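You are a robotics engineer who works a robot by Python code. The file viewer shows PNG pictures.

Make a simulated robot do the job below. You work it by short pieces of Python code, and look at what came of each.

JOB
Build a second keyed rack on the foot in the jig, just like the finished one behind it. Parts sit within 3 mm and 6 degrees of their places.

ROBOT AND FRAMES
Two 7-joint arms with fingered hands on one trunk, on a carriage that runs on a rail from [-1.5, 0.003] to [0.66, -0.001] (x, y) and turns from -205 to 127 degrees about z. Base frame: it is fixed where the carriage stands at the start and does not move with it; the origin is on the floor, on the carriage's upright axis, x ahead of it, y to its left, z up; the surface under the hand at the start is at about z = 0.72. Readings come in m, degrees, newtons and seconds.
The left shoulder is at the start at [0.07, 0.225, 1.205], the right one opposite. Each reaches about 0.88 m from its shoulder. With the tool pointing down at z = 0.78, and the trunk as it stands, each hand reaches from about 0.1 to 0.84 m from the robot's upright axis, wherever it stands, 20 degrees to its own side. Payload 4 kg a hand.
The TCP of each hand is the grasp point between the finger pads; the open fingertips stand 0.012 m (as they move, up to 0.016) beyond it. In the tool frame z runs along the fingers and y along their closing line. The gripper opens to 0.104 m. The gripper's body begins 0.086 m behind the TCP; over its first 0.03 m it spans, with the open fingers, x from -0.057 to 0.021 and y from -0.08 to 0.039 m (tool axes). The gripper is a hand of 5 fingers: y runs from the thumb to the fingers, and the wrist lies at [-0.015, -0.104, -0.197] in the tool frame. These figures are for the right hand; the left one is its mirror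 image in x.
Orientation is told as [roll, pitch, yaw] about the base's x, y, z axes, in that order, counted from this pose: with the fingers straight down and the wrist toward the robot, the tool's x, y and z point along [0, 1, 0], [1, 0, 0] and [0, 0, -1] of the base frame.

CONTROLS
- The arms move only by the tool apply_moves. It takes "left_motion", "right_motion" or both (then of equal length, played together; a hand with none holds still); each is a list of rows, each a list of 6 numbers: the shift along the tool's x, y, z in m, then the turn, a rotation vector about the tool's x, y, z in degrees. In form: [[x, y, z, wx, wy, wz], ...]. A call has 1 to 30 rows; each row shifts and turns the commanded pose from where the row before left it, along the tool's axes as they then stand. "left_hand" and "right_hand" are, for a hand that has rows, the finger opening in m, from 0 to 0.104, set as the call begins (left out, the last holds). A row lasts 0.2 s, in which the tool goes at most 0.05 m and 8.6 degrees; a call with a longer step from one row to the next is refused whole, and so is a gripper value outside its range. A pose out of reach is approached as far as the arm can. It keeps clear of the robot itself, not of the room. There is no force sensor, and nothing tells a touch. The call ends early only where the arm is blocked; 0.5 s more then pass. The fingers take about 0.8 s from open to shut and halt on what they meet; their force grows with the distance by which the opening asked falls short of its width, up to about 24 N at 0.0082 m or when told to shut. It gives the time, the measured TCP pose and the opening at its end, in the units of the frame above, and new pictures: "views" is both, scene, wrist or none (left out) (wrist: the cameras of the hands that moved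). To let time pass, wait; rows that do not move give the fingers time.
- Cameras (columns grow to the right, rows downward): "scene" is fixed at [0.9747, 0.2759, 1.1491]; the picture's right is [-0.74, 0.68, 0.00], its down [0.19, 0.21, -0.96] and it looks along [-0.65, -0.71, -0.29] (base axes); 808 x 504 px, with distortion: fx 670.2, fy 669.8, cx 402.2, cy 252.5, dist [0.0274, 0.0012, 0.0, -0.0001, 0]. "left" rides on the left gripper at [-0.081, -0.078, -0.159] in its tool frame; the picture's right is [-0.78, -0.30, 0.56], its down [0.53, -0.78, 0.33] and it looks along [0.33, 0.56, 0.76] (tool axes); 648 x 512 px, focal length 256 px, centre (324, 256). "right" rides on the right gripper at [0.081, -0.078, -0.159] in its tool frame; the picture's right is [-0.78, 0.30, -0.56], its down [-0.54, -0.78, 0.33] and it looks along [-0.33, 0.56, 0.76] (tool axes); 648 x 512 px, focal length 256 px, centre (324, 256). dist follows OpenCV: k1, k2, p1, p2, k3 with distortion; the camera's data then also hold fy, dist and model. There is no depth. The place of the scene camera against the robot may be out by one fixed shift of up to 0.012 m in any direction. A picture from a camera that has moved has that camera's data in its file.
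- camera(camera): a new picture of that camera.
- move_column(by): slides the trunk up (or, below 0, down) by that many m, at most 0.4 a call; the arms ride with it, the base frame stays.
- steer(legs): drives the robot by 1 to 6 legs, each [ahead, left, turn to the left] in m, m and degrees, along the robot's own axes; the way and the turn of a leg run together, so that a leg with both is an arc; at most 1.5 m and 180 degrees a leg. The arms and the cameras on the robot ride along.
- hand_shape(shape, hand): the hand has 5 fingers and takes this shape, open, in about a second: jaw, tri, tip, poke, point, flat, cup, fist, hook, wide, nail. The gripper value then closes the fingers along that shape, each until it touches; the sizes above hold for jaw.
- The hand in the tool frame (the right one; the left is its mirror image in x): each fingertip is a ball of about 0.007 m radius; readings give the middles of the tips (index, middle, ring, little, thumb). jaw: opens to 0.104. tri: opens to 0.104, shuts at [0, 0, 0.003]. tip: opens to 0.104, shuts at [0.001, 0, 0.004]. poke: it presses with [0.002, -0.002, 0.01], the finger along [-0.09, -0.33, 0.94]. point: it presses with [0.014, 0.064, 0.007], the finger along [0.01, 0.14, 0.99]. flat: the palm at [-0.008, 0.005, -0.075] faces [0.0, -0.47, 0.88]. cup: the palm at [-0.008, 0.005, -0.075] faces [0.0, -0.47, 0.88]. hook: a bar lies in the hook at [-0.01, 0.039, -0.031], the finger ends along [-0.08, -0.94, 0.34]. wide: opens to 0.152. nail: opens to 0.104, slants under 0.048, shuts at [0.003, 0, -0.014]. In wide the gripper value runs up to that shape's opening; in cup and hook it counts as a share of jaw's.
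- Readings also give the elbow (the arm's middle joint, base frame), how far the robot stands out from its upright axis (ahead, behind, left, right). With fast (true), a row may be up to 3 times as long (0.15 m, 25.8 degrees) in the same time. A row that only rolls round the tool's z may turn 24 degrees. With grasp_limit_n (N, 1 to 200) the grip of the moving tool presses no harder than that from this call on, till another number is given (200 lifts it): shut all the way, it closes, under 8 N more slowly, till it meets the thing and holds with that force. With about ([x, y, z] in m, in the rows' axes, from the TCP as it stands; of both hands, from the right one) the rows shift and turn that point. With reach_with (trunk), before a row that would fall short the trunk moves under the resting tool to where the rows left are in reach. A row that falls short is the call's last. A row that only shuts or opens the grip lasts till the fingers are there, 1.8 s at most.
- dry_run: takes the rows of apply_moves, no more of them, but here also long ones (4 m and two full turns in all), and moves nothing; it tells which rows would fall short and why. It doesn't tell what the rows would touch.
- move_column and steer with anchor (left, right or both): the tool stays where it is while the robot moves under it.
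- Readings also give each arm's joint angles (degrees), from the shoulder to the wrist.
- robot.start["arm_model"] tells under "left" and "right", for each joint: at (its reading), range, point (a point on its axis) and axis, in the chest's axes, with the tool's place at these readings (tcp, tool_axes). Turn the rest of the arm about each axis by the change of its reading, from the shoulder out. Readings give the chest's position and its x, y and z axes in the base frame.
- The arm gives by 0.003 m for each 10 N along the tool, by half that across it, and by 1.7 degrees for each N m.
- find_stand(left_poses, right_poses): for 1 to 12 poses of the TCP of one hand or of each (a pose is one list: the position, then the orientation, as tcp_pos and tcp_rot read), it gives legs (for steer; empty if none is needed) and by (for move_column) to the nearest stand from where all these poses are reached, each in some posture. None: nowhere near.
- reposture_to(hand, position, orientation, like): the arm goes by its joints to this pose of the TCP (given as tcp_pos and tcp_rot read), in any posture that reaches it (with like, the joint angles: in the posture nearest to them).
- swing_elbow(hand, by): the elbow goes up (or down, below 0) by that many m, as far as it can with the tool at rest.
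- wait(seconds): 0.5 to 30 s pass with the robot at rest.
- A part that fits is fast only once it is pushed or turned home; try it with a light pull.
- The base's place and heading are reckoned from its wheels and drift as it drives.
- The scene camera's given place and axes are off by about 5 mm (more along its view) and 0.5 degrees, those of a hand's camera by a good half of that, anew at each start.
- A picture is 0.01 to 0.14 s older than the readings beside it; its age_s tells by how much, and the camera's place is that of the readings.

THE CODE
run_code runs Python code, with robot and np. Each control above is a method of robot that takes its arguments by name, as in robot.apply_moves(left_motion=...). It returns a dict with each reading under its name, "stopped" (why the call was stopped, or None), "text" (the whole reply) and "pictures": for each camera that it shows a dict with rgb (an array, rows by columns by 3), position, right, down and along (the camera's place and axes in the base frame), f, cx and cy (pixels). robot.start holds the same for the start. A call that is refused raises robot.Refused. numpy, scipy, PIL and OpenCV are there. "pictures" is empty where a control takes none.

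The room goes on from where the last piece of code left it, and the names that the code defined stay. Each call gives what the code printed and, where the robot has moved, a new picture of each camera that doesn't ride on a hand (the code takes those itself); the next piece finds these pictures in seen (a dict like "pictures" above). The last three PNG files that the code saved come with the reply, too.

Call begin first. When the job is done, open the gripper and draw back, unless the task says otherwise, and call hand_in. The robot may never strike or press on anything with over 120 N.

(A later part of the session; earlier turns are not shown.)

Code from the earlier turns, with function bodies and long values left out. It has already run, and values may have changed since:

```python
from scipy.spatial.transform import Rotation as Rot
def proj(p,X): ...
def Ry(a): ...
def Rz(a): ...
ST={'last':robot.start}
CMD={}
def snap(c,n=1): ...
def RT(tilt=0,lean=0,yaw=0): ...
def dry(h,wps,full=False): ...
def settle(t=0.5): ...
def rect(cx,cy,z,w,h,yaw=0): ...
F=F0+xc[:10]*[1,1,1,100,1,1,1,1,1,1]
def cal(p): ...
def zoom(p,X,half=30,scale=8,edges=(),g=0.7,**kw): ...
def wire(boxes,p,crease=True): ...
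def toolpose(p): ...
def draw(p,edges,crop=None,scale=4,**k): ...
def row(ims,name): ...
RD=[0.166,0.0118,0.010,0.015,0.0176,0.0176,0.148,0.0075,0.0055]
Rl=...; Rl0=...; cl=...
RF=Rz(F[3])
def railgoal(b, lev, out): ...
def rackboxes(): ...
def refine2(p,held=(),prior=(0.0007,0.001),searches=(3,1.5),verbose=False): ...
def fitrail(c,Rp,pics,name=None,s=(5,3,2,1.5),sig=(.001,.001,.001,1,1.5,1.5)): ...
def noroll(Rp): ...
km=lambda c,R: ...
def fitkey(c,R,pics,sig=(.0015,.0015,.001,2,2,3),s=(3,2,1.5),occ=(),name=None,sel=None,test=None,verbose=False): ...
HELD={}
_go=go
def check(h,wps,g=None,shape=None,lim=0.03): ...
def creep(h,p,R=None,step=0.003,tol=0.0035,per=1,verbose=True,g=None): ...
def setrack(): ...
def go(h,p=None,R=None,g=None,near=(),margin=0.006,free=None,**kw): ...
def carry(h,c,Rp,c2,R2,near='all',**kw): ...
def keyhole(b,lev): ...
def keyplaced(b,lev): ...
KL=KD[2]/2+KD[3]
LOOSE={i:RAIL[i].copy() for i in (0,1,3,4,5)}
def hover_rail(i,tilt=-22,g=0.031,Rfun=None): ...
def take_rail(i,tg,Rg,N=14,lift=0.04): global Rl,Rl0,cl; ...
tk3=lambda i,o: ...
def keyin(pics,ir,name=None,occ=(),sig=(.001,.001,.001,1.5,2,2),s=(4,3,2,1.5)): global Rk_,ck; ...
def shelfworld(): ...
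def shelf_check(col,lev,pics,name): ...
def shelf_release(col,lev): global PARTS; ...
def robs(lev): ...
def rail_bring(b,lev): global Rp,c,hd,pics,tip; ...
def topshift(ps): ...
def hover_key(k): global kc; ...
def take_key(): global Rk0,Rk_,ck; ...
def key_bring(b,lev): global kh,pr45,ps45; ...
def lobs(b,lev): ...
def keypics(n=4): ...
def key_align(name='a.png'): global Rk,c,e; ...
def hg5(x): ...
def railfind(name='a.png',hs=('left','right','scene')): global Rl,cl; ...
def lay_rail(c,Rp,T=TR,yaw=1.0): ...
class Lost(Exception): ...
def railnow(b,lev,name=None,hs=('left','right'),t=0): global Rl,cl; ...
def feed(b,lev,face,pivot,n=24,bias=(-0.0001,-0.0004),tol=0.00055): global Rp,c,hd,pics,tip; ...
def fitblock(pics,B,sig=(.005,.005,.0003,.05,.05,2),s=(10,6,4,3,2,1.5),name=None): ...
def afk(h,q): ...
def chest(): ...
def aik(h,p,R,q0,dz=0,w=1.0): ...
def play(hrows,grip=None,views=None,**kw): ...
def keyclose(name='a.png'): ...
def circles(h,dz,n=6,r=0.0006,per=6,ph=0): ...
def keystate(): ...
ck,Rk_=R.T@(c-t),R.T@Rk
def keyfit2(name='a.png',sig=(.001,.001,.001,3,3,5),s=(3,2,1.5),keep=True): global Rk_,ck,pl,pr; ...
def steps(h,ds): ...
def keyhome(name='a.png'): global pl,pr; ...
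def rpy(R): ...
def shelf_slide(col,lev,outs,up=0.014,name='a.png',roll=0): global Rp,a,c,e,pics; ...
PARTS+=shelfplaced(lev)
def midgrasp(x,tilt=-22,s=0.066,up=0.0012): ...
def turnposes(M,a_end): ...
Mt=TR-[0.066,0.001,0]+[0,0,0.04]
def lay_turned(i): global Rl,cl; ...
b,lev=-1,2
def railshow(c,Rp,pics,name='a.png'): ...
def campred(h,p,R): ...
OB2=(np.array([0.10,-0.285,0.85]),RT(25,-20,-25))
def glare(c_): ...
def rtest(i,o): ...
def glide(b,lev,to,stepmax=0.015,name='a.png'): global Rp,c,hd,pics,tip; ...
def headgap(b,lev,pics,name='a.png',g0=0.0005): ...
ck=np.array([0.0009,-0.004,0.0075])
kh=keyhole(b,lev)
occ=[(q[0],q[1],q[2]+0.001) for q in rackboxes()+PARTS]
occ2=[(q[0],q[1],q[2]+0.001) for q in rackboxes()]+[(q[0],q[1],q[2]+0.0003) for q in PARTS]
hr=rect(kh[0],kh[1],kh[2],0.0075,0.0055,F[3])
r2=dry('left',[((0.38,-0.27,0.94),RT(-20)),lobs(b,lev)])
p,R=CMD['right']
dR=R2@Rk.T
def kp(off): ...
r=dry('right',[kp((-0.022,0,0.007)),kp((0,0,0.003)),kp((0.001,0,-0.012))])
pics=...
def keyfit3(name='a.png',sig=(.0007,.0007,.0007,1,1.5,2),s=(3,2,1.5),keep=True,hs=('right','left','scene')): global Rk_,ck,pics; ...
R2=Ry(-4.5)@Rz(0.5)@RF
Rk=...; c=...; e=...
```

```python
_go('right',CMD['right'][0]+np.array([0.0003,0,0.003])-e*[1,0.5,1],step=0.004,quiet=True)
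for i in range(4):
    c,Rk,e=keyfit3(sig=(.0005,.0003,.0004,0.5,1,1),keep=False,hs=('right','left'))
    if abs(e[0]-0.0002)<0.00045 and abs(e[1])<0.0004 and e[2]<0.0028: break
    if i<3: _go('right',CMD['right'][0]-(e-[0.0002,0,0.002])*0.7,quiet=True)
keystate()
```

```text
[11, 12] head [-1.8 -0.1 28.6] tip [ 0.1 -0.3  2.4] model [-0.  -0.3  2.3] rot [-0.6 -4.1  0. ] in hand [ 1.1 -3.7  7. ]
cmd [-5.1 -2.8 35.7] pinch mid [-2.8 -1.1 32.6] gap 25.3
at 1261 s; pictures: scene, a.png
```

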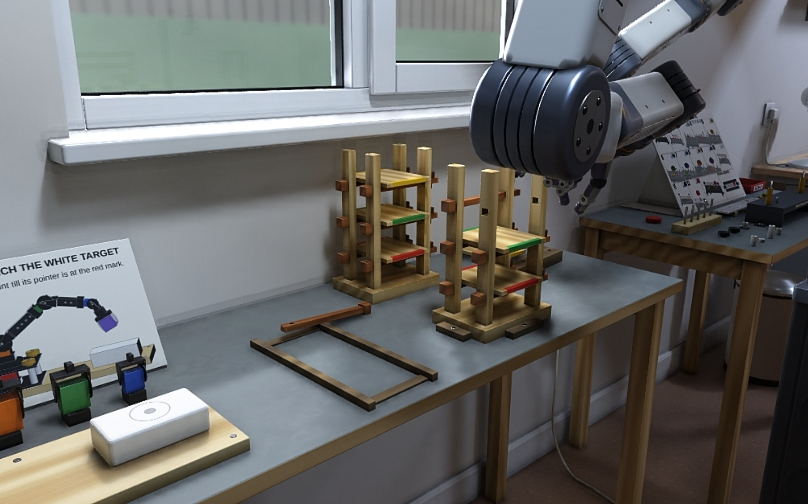

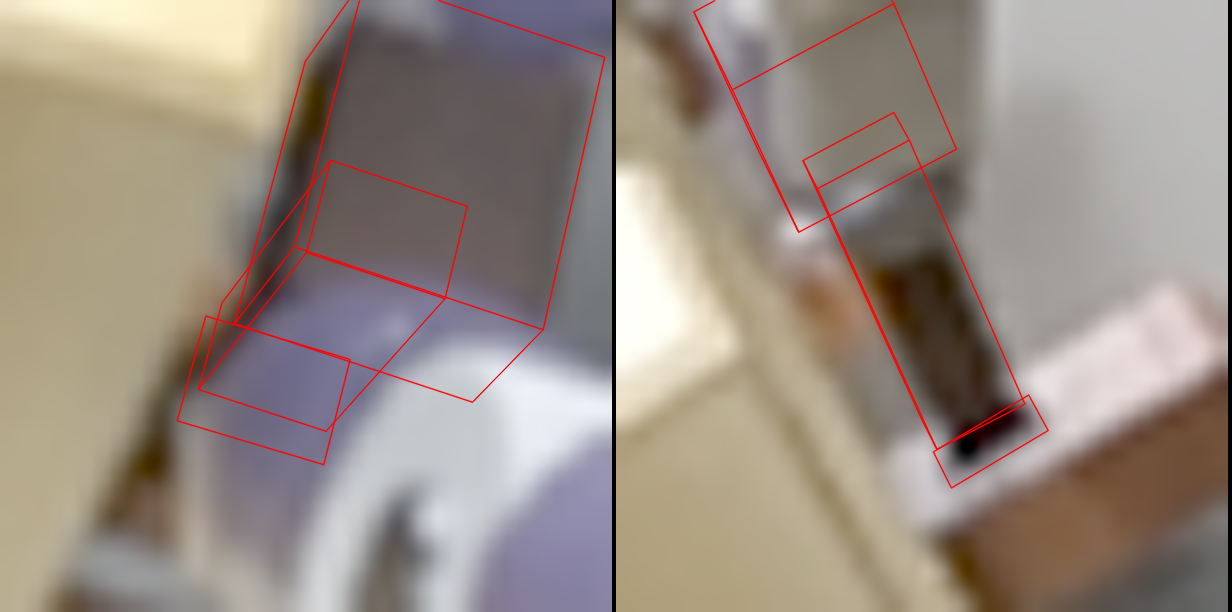

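```python
ref=pics[0]; ims=[zoom(pics[0],kh+[0,0,0.024],20,11,g=0.5)]; iml=[zoom(pics[1],kh+[0,0,0.008],20,11,hr,g=0.5)]
uv0=proj(ref,c)[0]
def keyviews():
    pr=snap('right',4); pl=refine2(snap('left',4)); x0,y0=(uv0+[-22,-16]).astype(int)
    return draw(cal(pr),[],(x0,y0,x0+40,y0+40),11,g=0.5),zoom(pl,kh+[0,0,0.008],20,11,hr,g=0.5)
a0,b0=keyviews()
_go('right',CMD['right'][0]+[0,0.0002,-0.0018],step=0.001,quiet=True); keystate(); a1,b1=keyviews()
circles('right',-0.0012,r=0.0005); keystate(); a2,b2=keyviews()
circles('right',-0.0012,r=0.0004); keystate(); a3,b3=keyviews()
row([a0,a1,a2,a3],'a.png'); row([b0,b1,b2,b3],'b.png')
```

```text
cmd [-5.1 -2.6 33.9] pinch mid [-4.1  0.5 30.7] gap 25.3
cmd [-5.1 -2.6 32.7] pinch mid [-1.8 -0.2 30.8] gap 25.3
cmd [-5.1 -2.6 31.5] pinch mid [-3.1  0.5 29.3] gap 25.3
at 1265 s; pictures: scene, a.png, b.png
```

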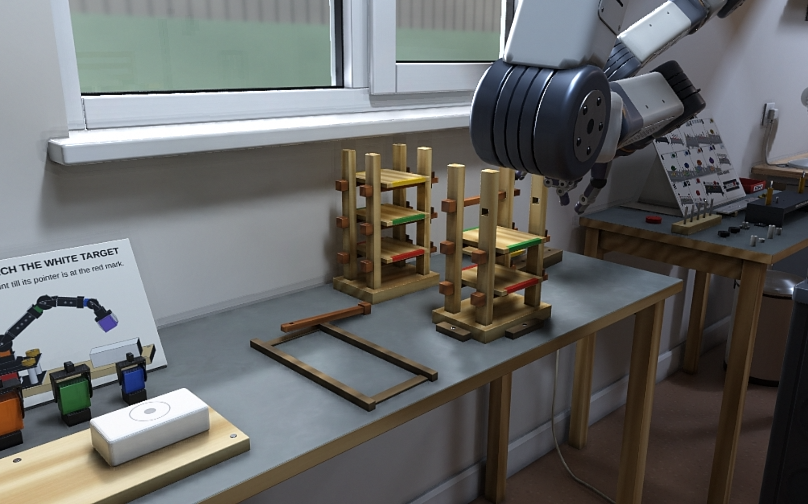

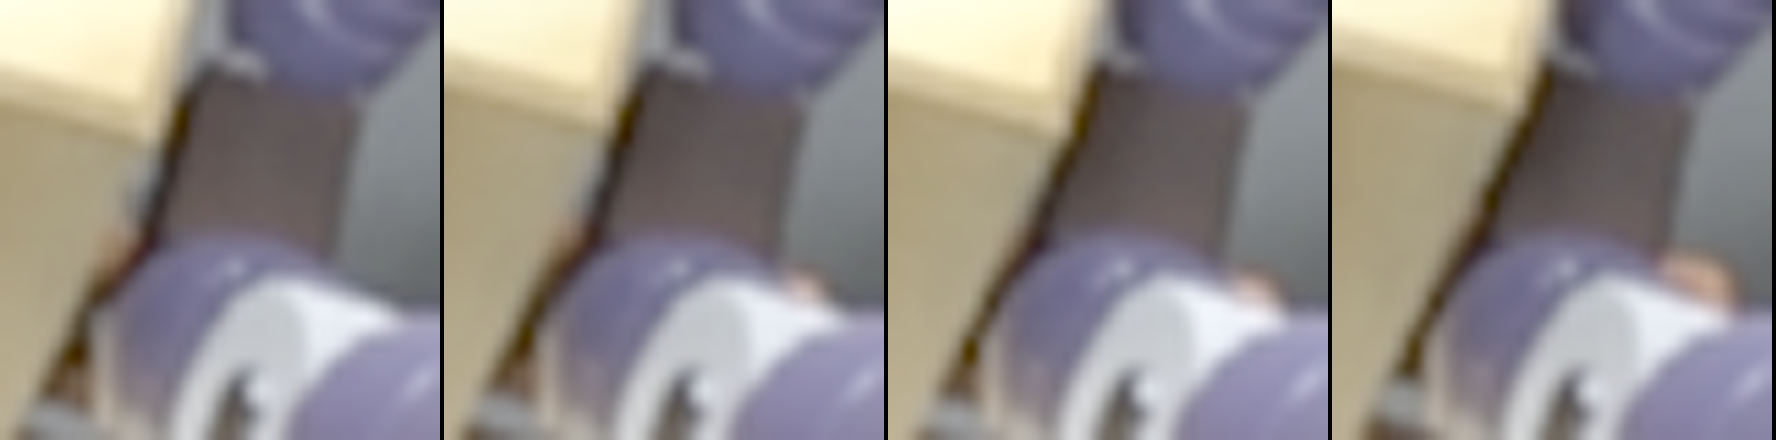

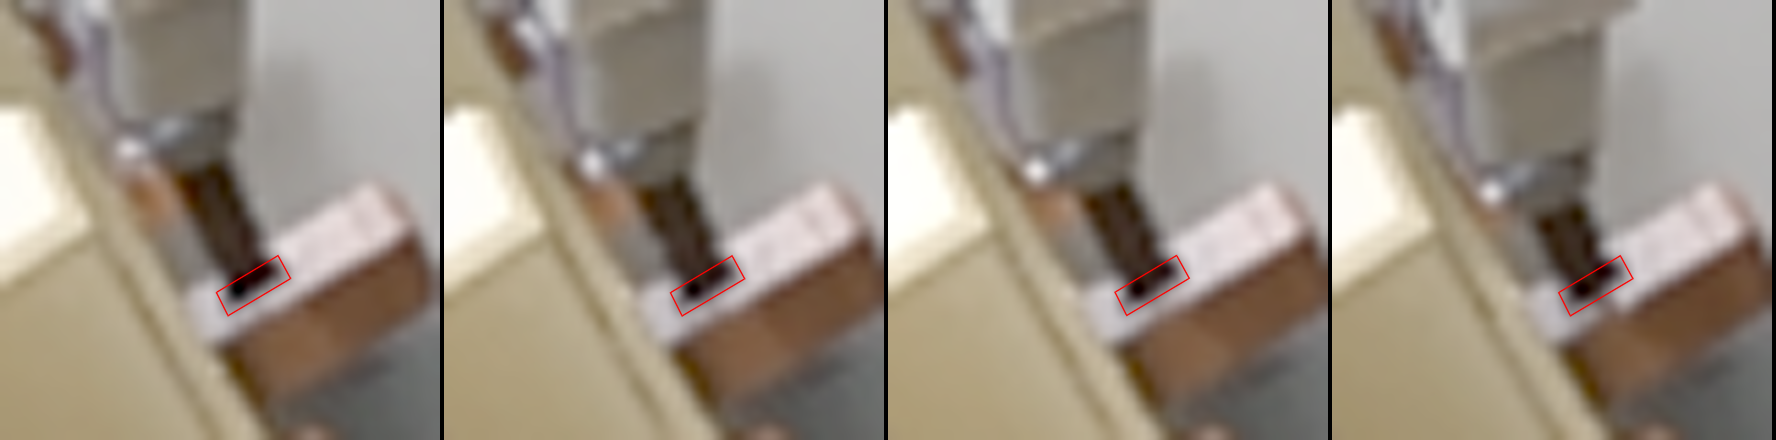

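```python
steps('right',[(0.1,0,-1.0),(0.1,0,-1.0)]); g1=keystate(); a1,b1=keyviews()
if g1>0.0238:
    steps('right',[(0.2,0,-1.0),(0.2,0,-1.2)]); keystate()
a2,b2=keyviews()
row([a1,a2,b1,b2],'a.png'); print(topshift(snap('scene',3)))
```

```text
cmd [-4.9 -2.6 29.5] pinch mid [-2.6  0.  26.2] gap 25.3
cmd [-4.5 -2.6 27.3] pinch mid [-4.7 -0.5 24.8] gap 25.3
(-0.23, 62)
at 1266 s; pictures: scene, a.png
```

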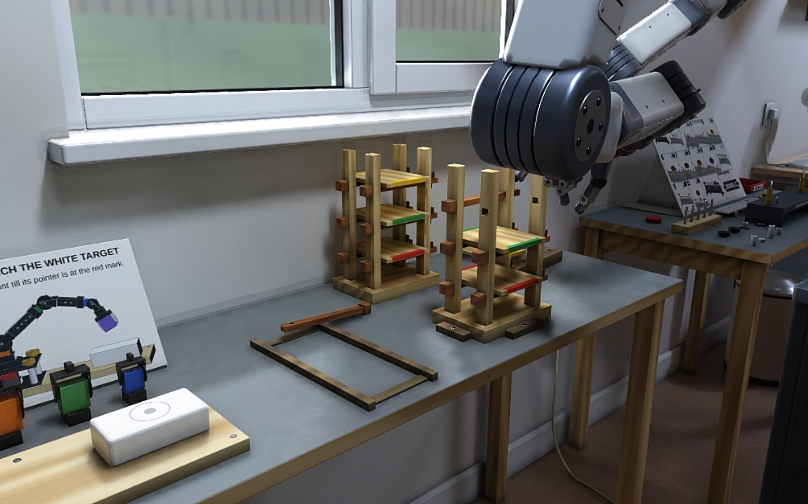

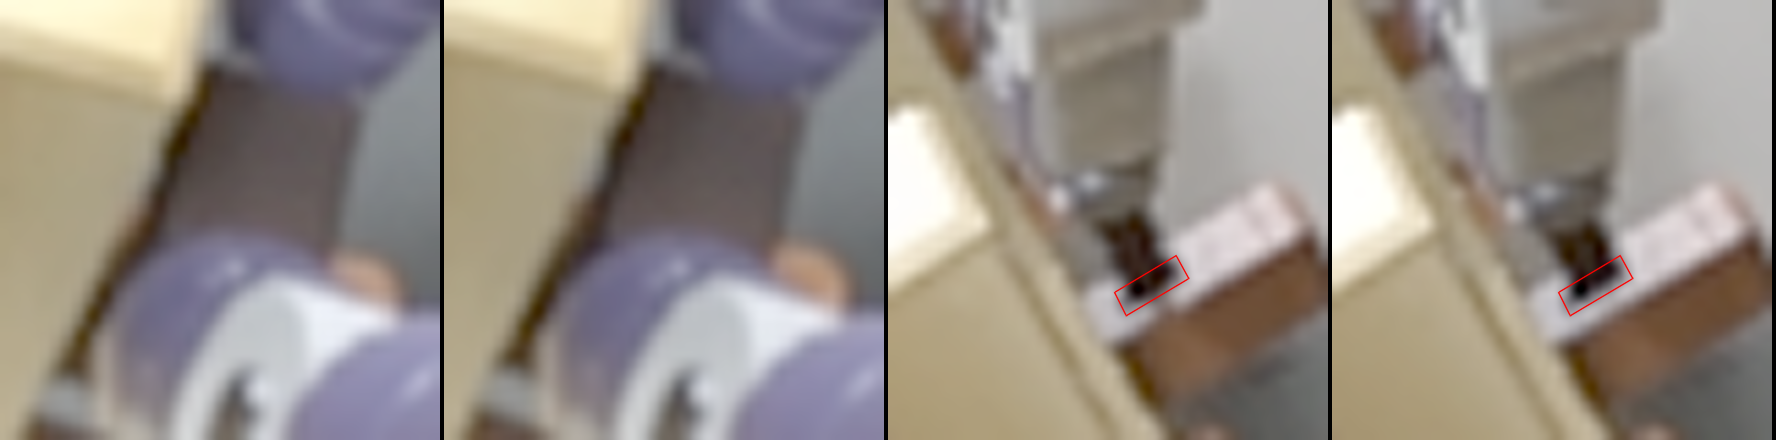

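```python
ok=creep('right',CMD['right'][0]+[0.001,0,-0.007],step=0.0018,tol=0.003); keystate()
_go('right',g=0.022,hold=4,quiet=True)
_go('right',CMD['right'][0]+[-0.012,0,0.004],step=0.005,quiet=True)
_go('right',CMD['right'][0]+[-0.014,0,0.012],step=0.01,quiet=True)
keyhome(); print(topshift(snap('scene',3)))
```

```text
creep ok cmd [ 0.0785 -0.4357  0.9478] meas [ 0.0771 -0.4381  0.9465] [22.5, -1.9, -95.0] lag mm [ 0.4 -0.8  1.4 -1.1]
cmd [-3.5 -2.6 20.3] pinch mid [-2.1 -1.2 16.3] gap 25.3
(-0.24, 63)
at 1272 s; pictures: scene, a.png
```

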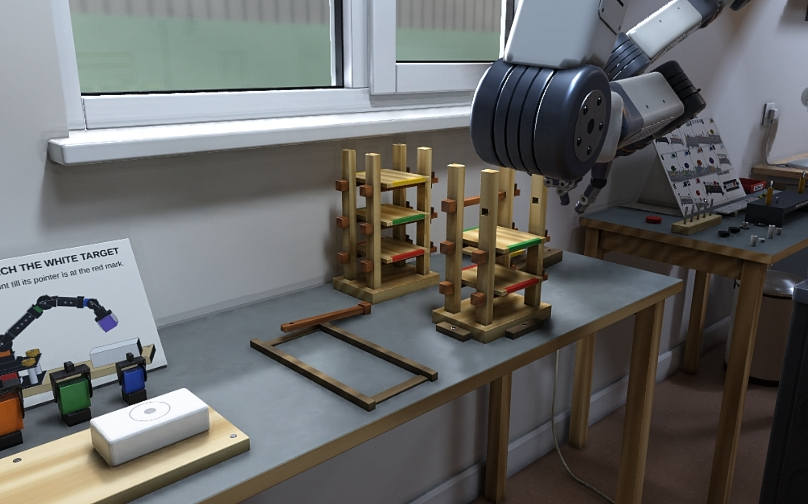

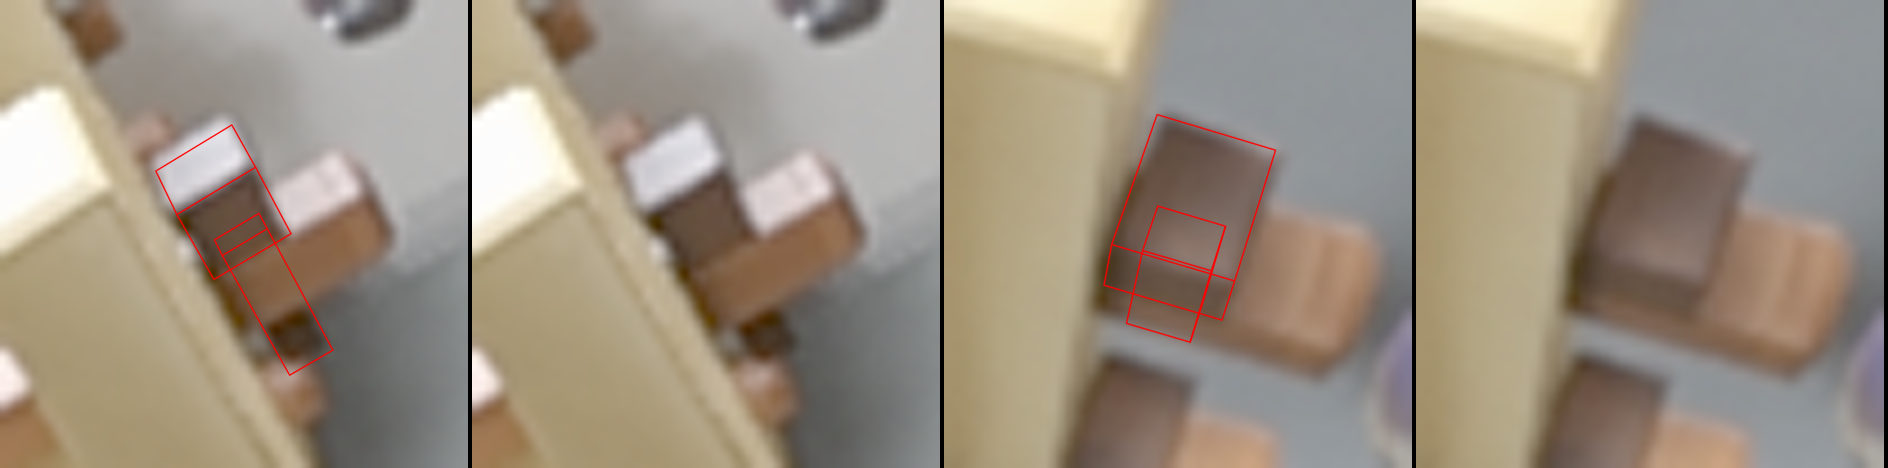

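```python
PARTS+=keyplaced(b,lev); setrack()
go('right',CMD['right'][0]+[-0.06,0,0.0],quiet=True)
go('left',(0.38,-0.27,0.94),RT(-20),quiet=True); go('left',(0.42,-0.42,0.88),RT(-22,0,4),quiet=True)
W=[((-0.02,-0.29,0.90),RT(25,-10,-15)),((0.03,-0.275,0.86),OB2[1]),OB2]; check('right',W); r=dry('right',W)
if 'every row' in r['text']:
    for p_,R_ in W: go('right',p_,R_,g=0.012,quiet=True)
mg=lambda x: midgrasp(x,-22,0.060,0.0)
tg,Rg=mg(LOOSE[4]); r=dry('left',[(tg+[0,0,0.07],Rg),(tg,Rg)])
if 'every row' in r['text']:
    tg,Rg,good=hover_rail(4,g=0.026,Rfun=mg); print(good,LOOSE[4][:5],tg,ST['last']['left_joint angles'])
```

```text
[-0.02 -0.29  0.9 ] {}
[ 0.03  -0.275  0.86 ] {}
[ 0.1   -0.285  0.85 ] {}
every row is in reach
every row is in reach
fit [  0.3079  -0.5663   0.7299 183.8467   4.6583   0.166    0.0118   0.01     0.015    0.0176   0.0176   0.148    0.0075   0.0055] 
  sd [0.0002 0.0002 0.0005 0.1087 0.1989 0.     0.     0.     0.     0.     0.     0.     0.     0.    ] n [74] med 0.1
fit [  0.307   -0.5654   0.7297 183.8463   4.6635   0.166    0.0118   0.01     0.015    0.0176   0.0176   0.148    0.0075   0.0055] 
  sd [0.0002 0.0002 0.0004 0.1089 0.1919 0.     0.     0.     0.     0.     0.     0.     0.     0.    ] n [91] med 0.25
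cam-cmd [-0.9 -0.2 -0.8]
[ 0.369 -0.561  0.738] {'table': (np.float64(7.8), 1.0, 0), 'rails': (np.float64(6.6), 1.0, 0), 'tray': (np.float64(11.0), 1.0, 20)}
every row is in reach
False [  0.307   -0.5654   0.7297 183.8463   4.6635] [ 0.3692 -0.5611  0.7381] [35.3, 30.8, -82.5, 50.8, 8.9, -5.5, 92.0]
at 1283 s; pictures: scene, a.png
```

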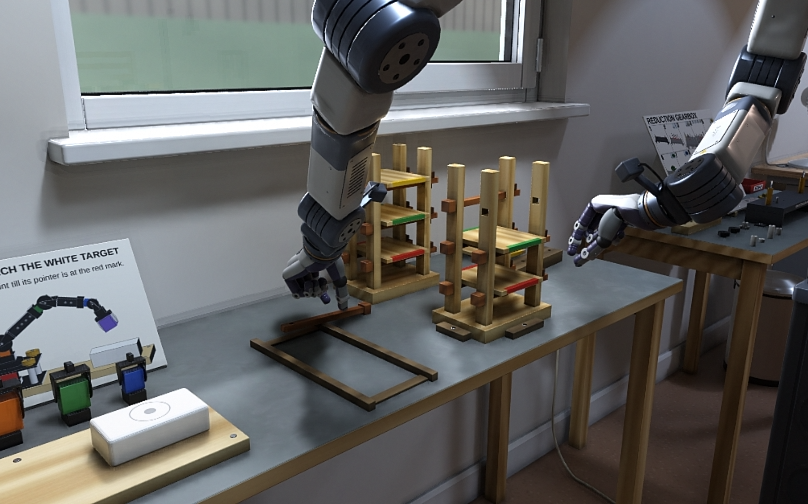

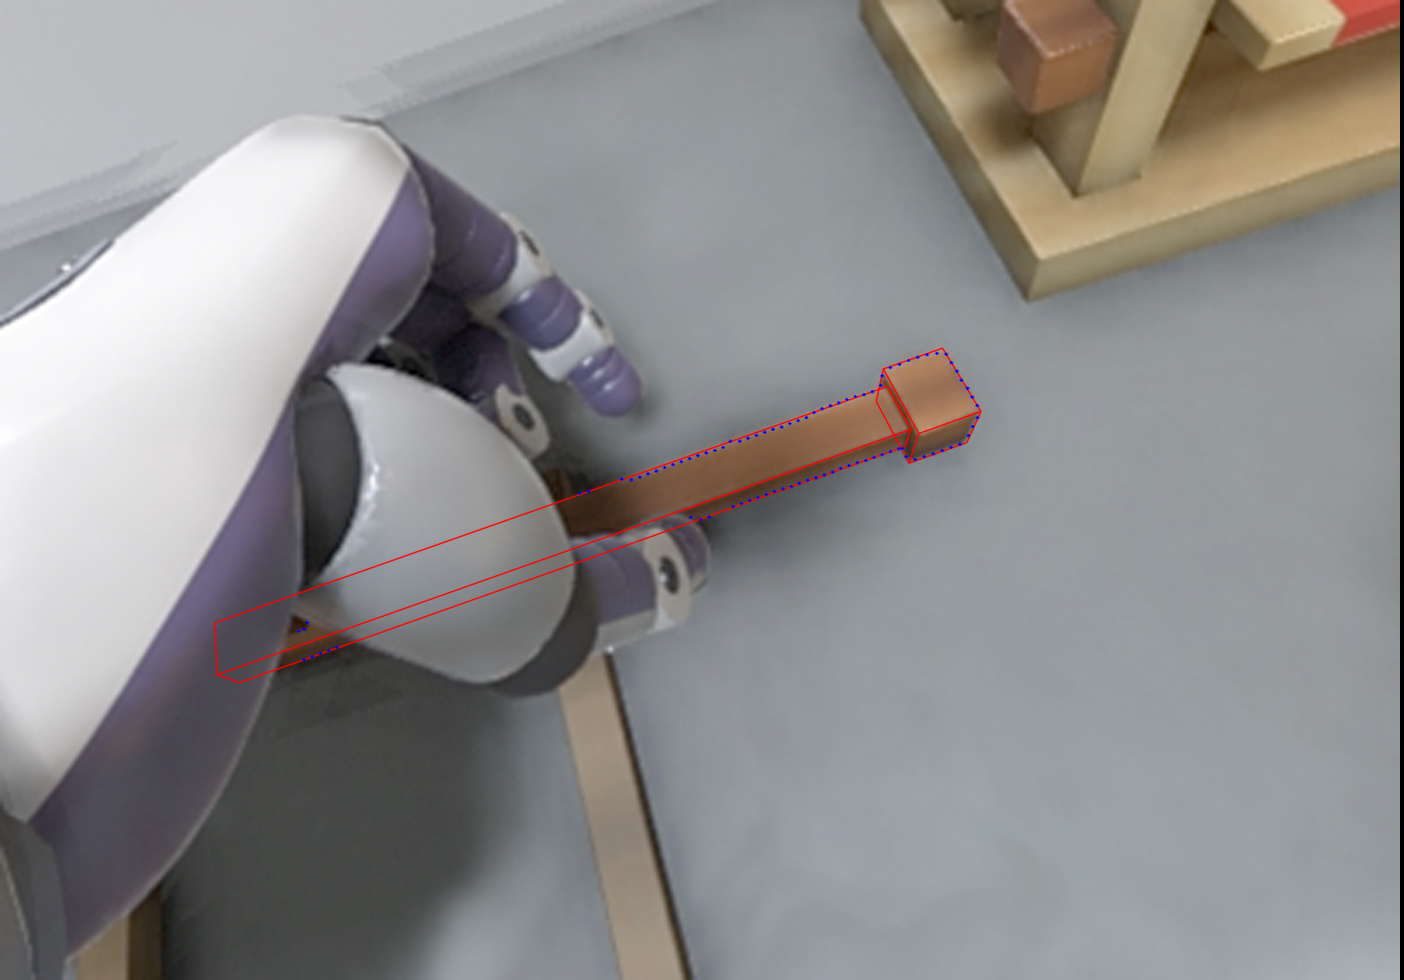

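```python
ok=take_rail(4,tg-[0,0,0.0005],Rg,N=8); print(ok,ST['last']['left_fingertips'])
HELD['left']=np.array([list(cl-Rl[:,0]*s)+[0.009] for s in np.linspace(-0.01,0.16,18)])
W=turnposes(Mt,1.0); check('left',W); r=dry('left',W)
```

```text
creep ok cmd [ 0.3692 -0.5611  0.7376] meas [ 0.3694 -0.5604  0.7384] [-21.9, 0.2, -86.0] lag mm [-0.4 -0.2  0.1 -0.7  0.8  0.7]
left at [ 0.3697 -0.5604  0.7385] [-21.9, 0.1, -86.0] err mm [0.5 0.7 0.9] deg [ 0.1 -0.1  0.2] w 0.0085
[[-0.001, 0.0092, 0.0042], [0.0083, -0.0028, -0.0581], [0.0253, -0.0041, -0.0642], [0.0369, -0.0061, -0.0701], [-0.0005, -0.0132, 0.003]]
fit [  0.3071  -0.5619   0.7295 182.0523   4.6055   0.166    0.0118   0.01     0.015    0.0176   0.0176   0.148    0.0075   0.0055] 
  sd [0.0002 0.0002 0.0004 0.2018 0.294  0.     0.     0.     0.     0.     0.     0.     0.     0.    ] n [92] med 0.24
in hand [-55.4  -2.8  30.7]
left at [ 0.3697 -0.5601  0.7779] [-22.2, -0.2, -86.3] err mm [0.5 1.  0.3] deg [-0.2  0.2 -0.1] w 0.0087
in hand [-55.3  -2.6  31.4] [ 0.85 -1.27 -0.73] w 0.0087
True [[-0.001, 0.0092, 0.0042], [0.0088, -0.0036, -0.0599], [0.0253, -0.0041, -0.0642], [0.0369, -0.0047, -0.0714], [-0.0001, -0.0103, 0.0031]]
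[ 0.453 -0.373  0.782] {'model': (np.float64(28.0), 0.0, 46)}
[ 0.454 -0.371  0.782] {}
[ 0.456 -0.37   0.782] {}
[ 0.458 -0.371  0.782] {}
[ 0.459 -0.373  0.782] {}
every row is in reach
at 1291 s; pictures: scene, a.png
```

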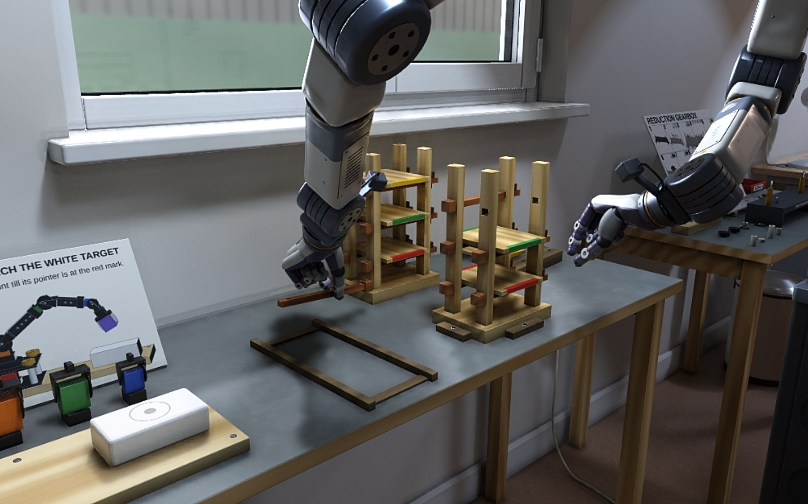

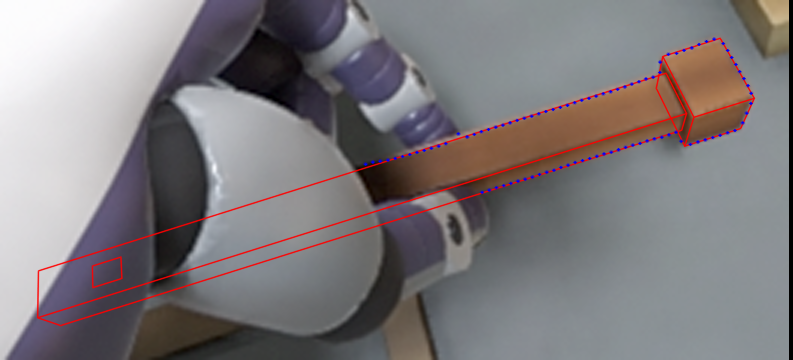

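```python
for p_,R_ in W:
    rr=go('left',p_,R_,step=0.025,astep=6,quiet=True)
    if rr['stopped']: break
else:
    settle(); pics=[cal(snap(h,2)) for h in ('left','scene')]; t,R=toolpose(pics[0])
    c,Rp,n=fitrail(t+R@cl,R@Rl,pics,'a.png',s=(8,5,3,2,1.5),sig=(.002,.002,.002,2,3,3)); rv=Rot.from_matrix(Rp).as_rotvec(degrees=True); print(n,c,np.round(rv,1))
    if n[0]>60 and n[1]>30 and np.abs(rv).max()<6:
        cl,Rl=R.T@(c-t),R.T@Rp; print(lay_turned(4))
```

```text
[84, 61] [ 0.5202 -0.3702  0.7782] [0.3 0.2 1.8]
[83, 61] [ 0.5203 -0.3701  0.7782] [0.4 0.2 1.9]
[81, 49] [ 0.5227 -0.3726  0.7431] [-0.9  0.1  0.8]
creep ok cmd [ 0.4602 -0.3742  0.7403] meas [ 0.4576 -0.372   0.7392] [-25.2, 1.7, 92.9] lag mm [-0.5 -1.2 -1.1]
fit [ 0.521  -0.3718  0.737   1.5481  0.2064  0.166   0.0118  0.01    0.015   0.0176  0.0176  0.148   0.0075  0.0055] 
  sd [0.0002 0.0002 0.0005 0.1065 0.1985 0.     0.     0.     0.     0.     0.     0.     0.     0.    ] n [82] med 0.19
[ 0.521  -0.3718  0.737   1.5481  0.2064  0.166   0.0118  0.01    0.015   0.0176  0.0176  0.148   0.0075  0.0055]
at 1317 s; pictures: scene, a.png, b.png
```

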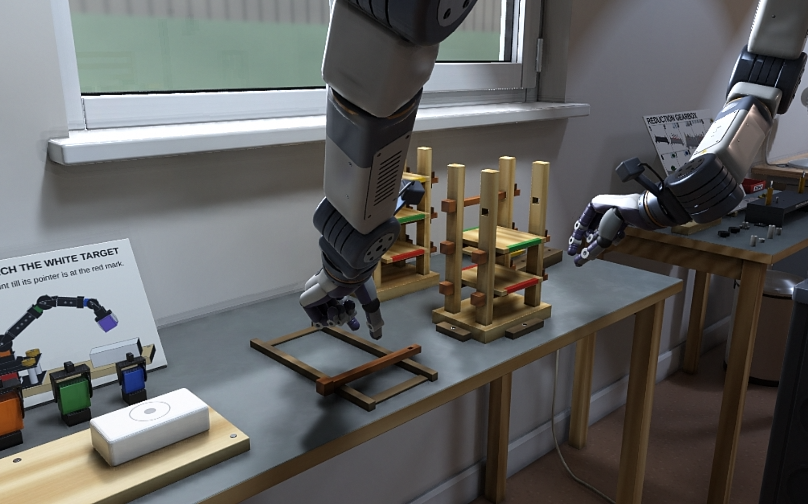

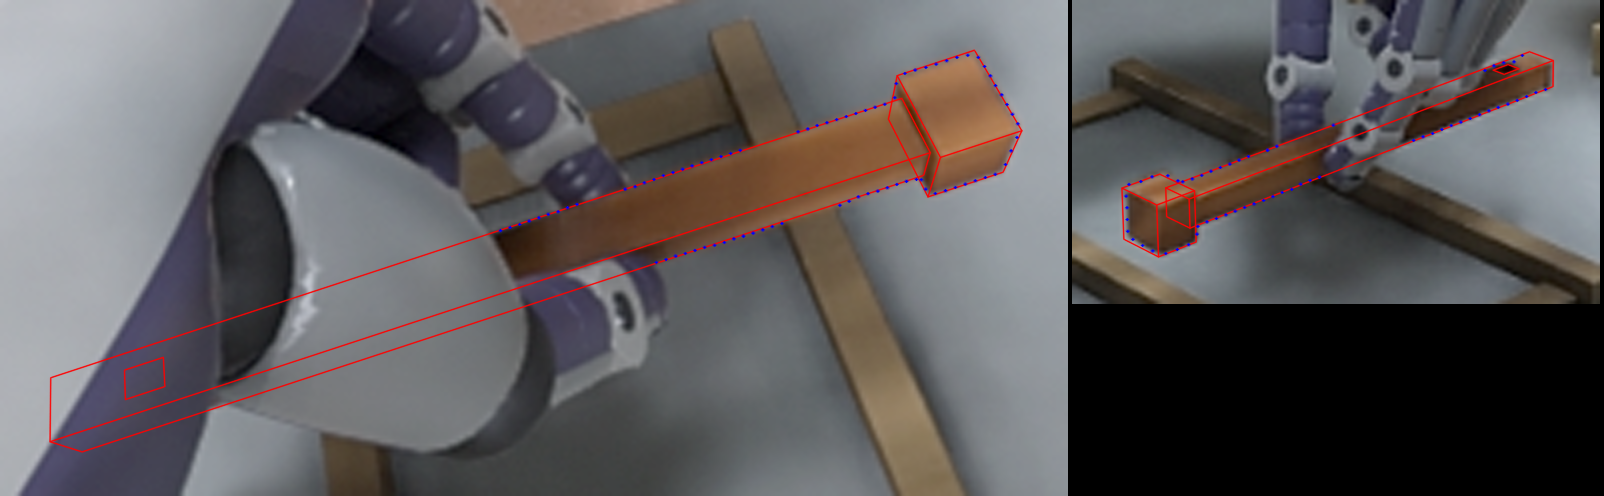

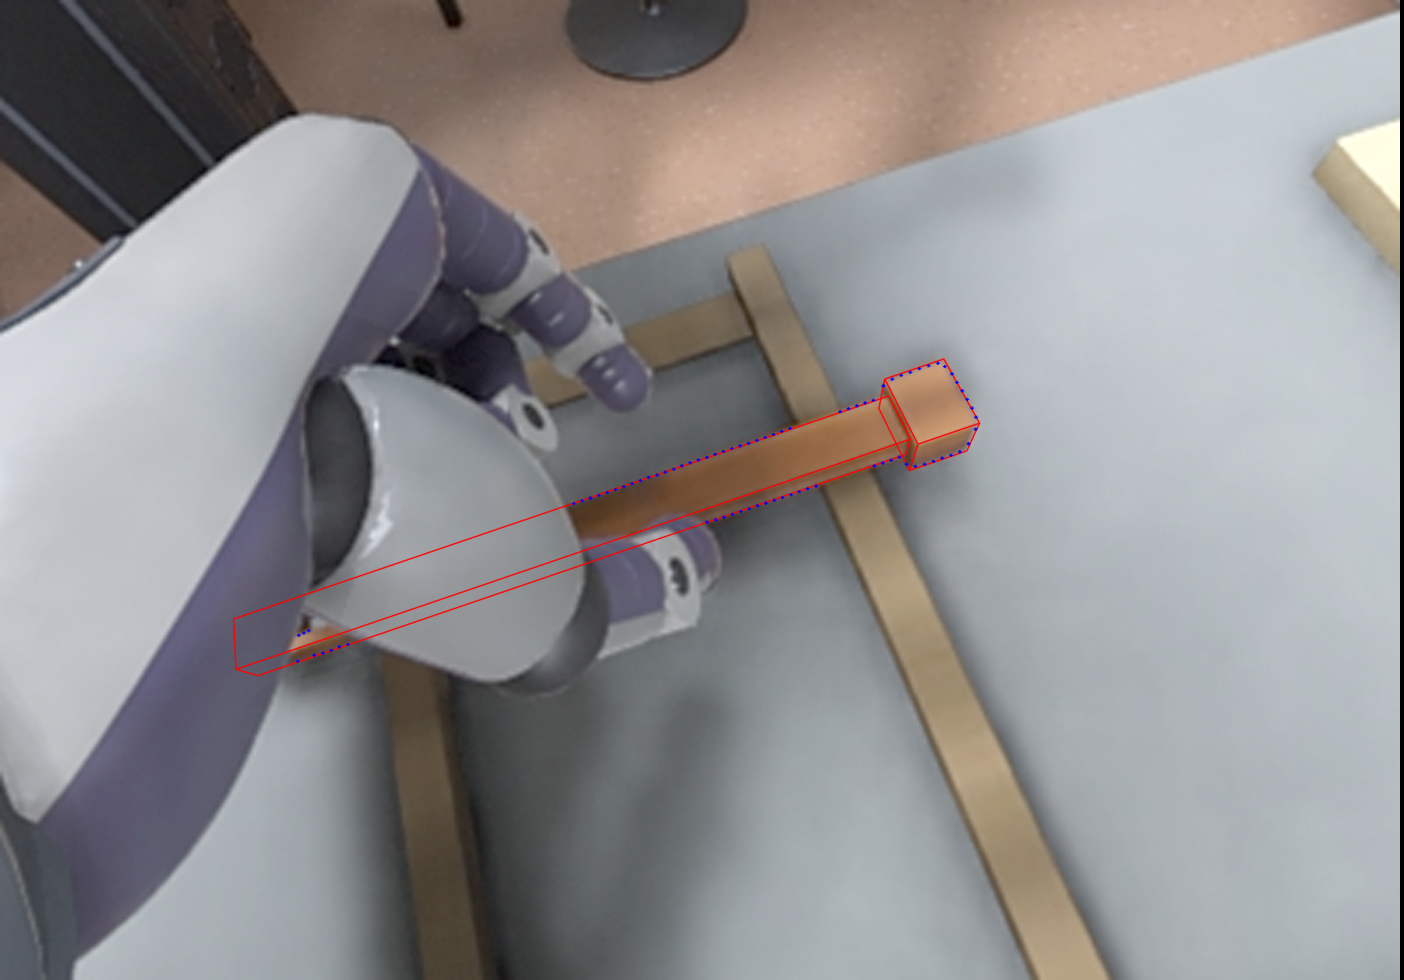

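```python
b,lev=1,2
tg,Rg,good=hover_rail(4,g=0.028); print(good)
if good:
    ok=take_rail(4,tg,Rg); print(ok)
    if ok and np.abs(Rot.from_matrix(Rl0.T@Rl).as_rotvec(degrees=True)).max()<8:
        print(rail_bring(b,lev)); print(ST['last']['left_joint angles'],ST['last']['left_tcp_rot']); railshow(c,Rp,pics,'b.png')
```

```text
fit [ 0.5201 -0.3707  0.7368  1.5839  0.1737  0.166   0.0118  0.01    0.015   0.0176  0.0176  0.148   0.0075  0.0055] 
  sd [0.0003 0.0002 0.0004 0.0829 0.1812 0.     0.     0.     0.     0.     0.     0.     0.     0.    ] n [150] med 0.09
fit [ 0.5192 -0.37    0.7369  1.5861  0.2596  0.166   0.0118  0.01    0.015   0.0176  0.0176  0.148   0.0075  0.0055] 
  sd [0.0002 0.0002 0.0003 0.0769 0.1494 0.     0.     0.     0.     0.     0.     0.     0.     0.    ] n [183] med 0.17
cam-cmd [-0.6  0.9 -1.3]
[ 0.529 -0.37   0.741] {'table': (np.float64(10.4), 1.0, 0), 'rails': (np.float64(3.7), 0.67, 20), 'tray': (np.float64(4.5), 1.0, 0)}
every row is in reach
True
creep ok cmd [ 0.5288 -0.3702  0.7408] meas [ 0.5291 -0.3709  0.7404] [-22.3, 0.2, -88.6] lag mm [-0.6 -0.7 -1.6 -2.8 -0.3 -0.4]
left at [ 0.5292 -0.3709  0.7405] [-22.2, 0.2, -88.6] err mm [ 0.4 -0.7 -0.3] deg [ 0.2 -0.1 -0.2] w 0.0143
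[[-0.0014, 0.0118, 0.0036], [0.0084, -0.0035, -0.0577], [0.0249, -0.0059, -0.0648], [0.0375, -0.0063, -0.0699], [0.0, -0.0153, 0.0035]]
fit [ 0.5205 -0.3693  0.7369  0.565   0.343   0.166   0.0118  0.01    0.015   0.0176  0.0176  0.148   0.0075  0.0055] 
  sd [0.0002 0.0002 0.0003 0.088  0.1726 0.     0.     0.     0.     0.     0.     0.     0.     0.    ] n [201] med 0.24
in hand [-7.1 -1.3  5.7]
left at [ 0.5282 -0.3716  0.7807] [-22.1, 0.1, -88.5] err mm [-0.6 -1.4 -0.1] deg [ 0.1 -0.2 -0.1] w 0.0143
in hand [-6.6 -0.9  6.4] [-1.39 -2.05 -0.44] w 0.0143
True
[ 0.423 -0.367  0.926] {}
[ 0.248 -0.367  0.926] {'rack': (np.float64(9.6), 1.0, 0), 'rail': (np.float64(20.5), 1.0, 2)}
every row is in reach
in hand [-7.6 -0.6  6.2] [-0.29 -2.51  0.59] w 0.0144
[129, 27, 42] tip [19.9 -0.4  0.5] head [185.9  -0.6   0.3] rot [ 0.5  0.1 -0.1]
True
[0.5, 71.4, -54.0, 113.5, -1.5, -19.4, 95.8] [-24.5, 0.5, -89.8]
at 1332 s; pictures: scene, a.png, b.png
```

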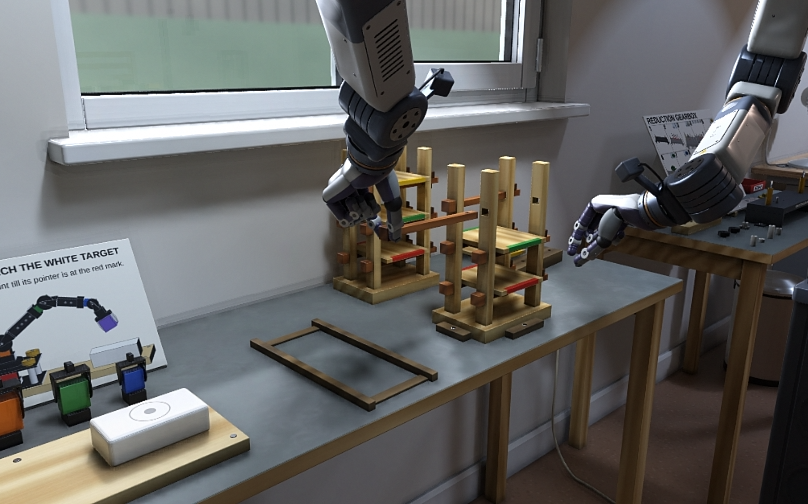

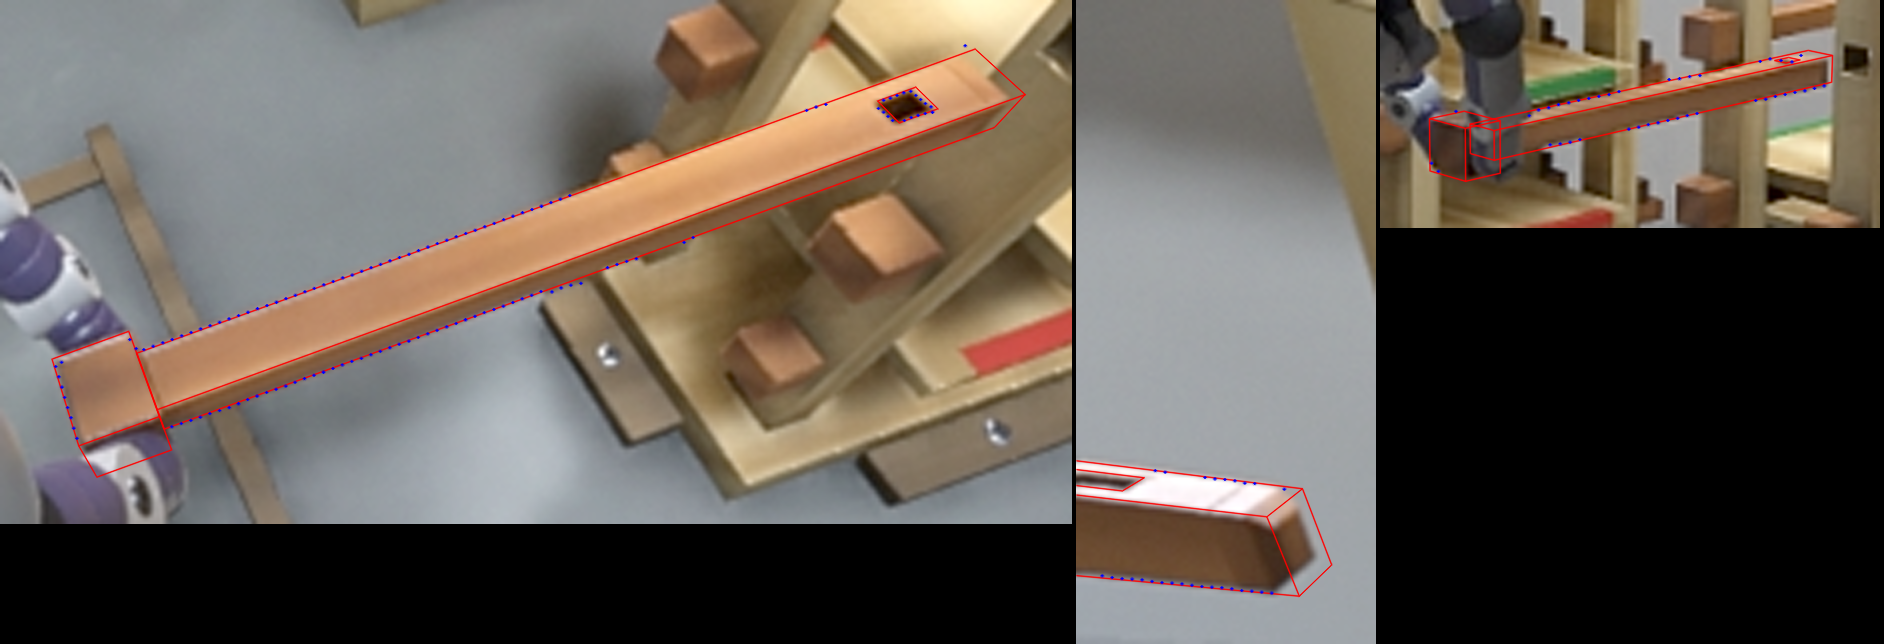

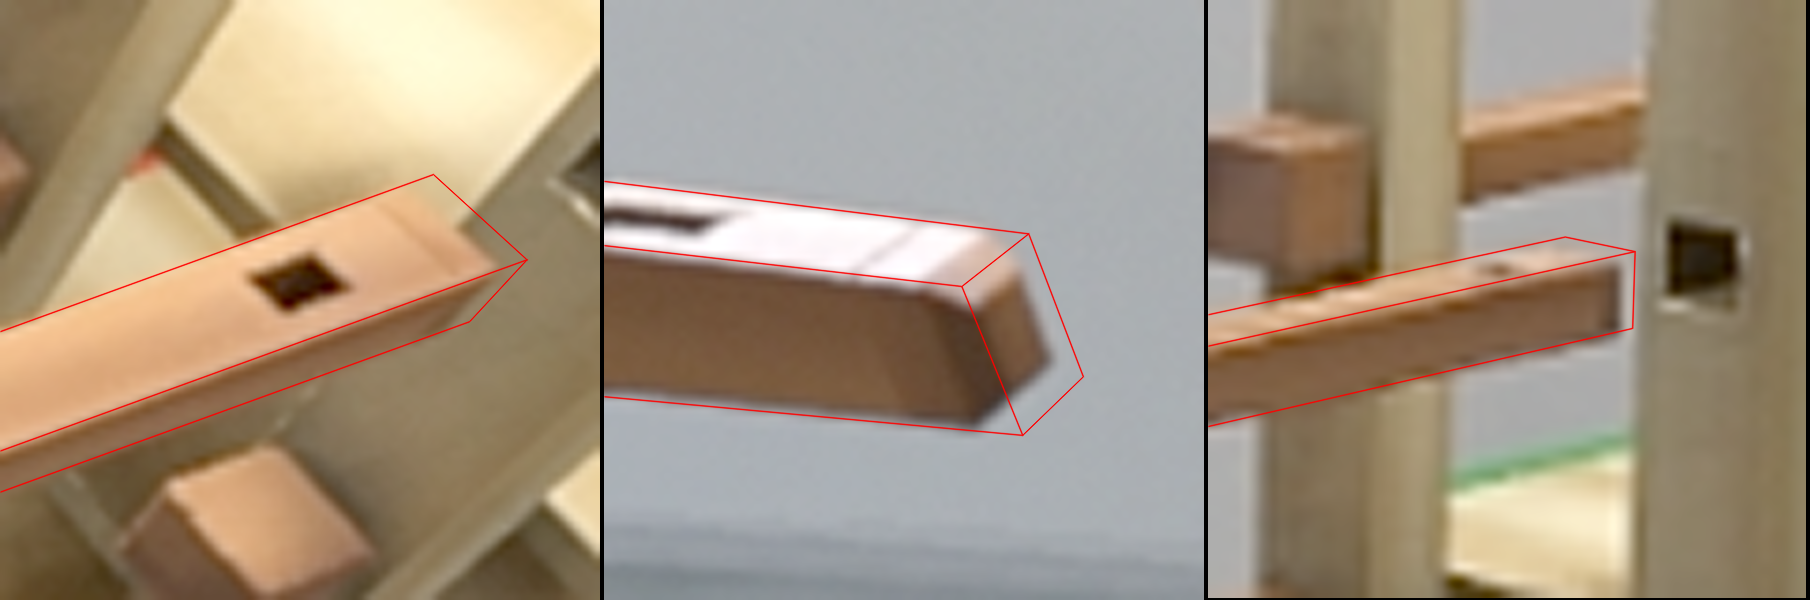

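```python
TS0=topshift(snap('scene',4))[0]; print(TS0)
carry('left',c,Rp,railgoal(b,lev,RD[0]+0.007),noroll(Rp),quiet=True,step=0.01)
c,Rp,tip,hd,pics=railnow(b,lev)
ok=feed(b,lev,0,False,bias=(0.0002,0.0004)); print(ok); c,Rp,tip,hd,pics=railnow(b,lev,'a.png'); print(topshift(pics[2]))
```

```text
-0.3
[119, 42, 42] tip [ 8.1  0.2 -0.1] head [174.1   0.1   0.6] rot [ 0.8 -0.2 -0. ]
[112, 48, 41] tip [ 1.2  0.5 -0. ] head [167.2   0.6   0.4] rot [ 1.  -0.2  0. ]
[111, 50, 39] tip [-1.3  0.1 -0.4] head [164.7   0.4   0.3] rot [ 1.4 -0.2  0.1]
[111, 54, 38] tip [-2.5  0.1  0.2] head [163.5   0.1   0.5] rot [ 1.5 -0.1 -0. ]
[116, 59, 37] tip [-2.8  0.1  0.3] head [163.2   0.5   1. ] rot [ 1.7 -0.2  0.1]
[109, 58, 37] tip [-5.4  0.5  1. ] head [160.6   0.9   1.4] rot [ 1.9 -0.2  0.1]
True
[109, 60, 37] tip [-5.4  0.5  1. ] head [160.6   0.9   1.5] rot [ 2.  -0.2  0.1]
(-0.3, 80)
at 1335 s; pictures: scene, a.png
```

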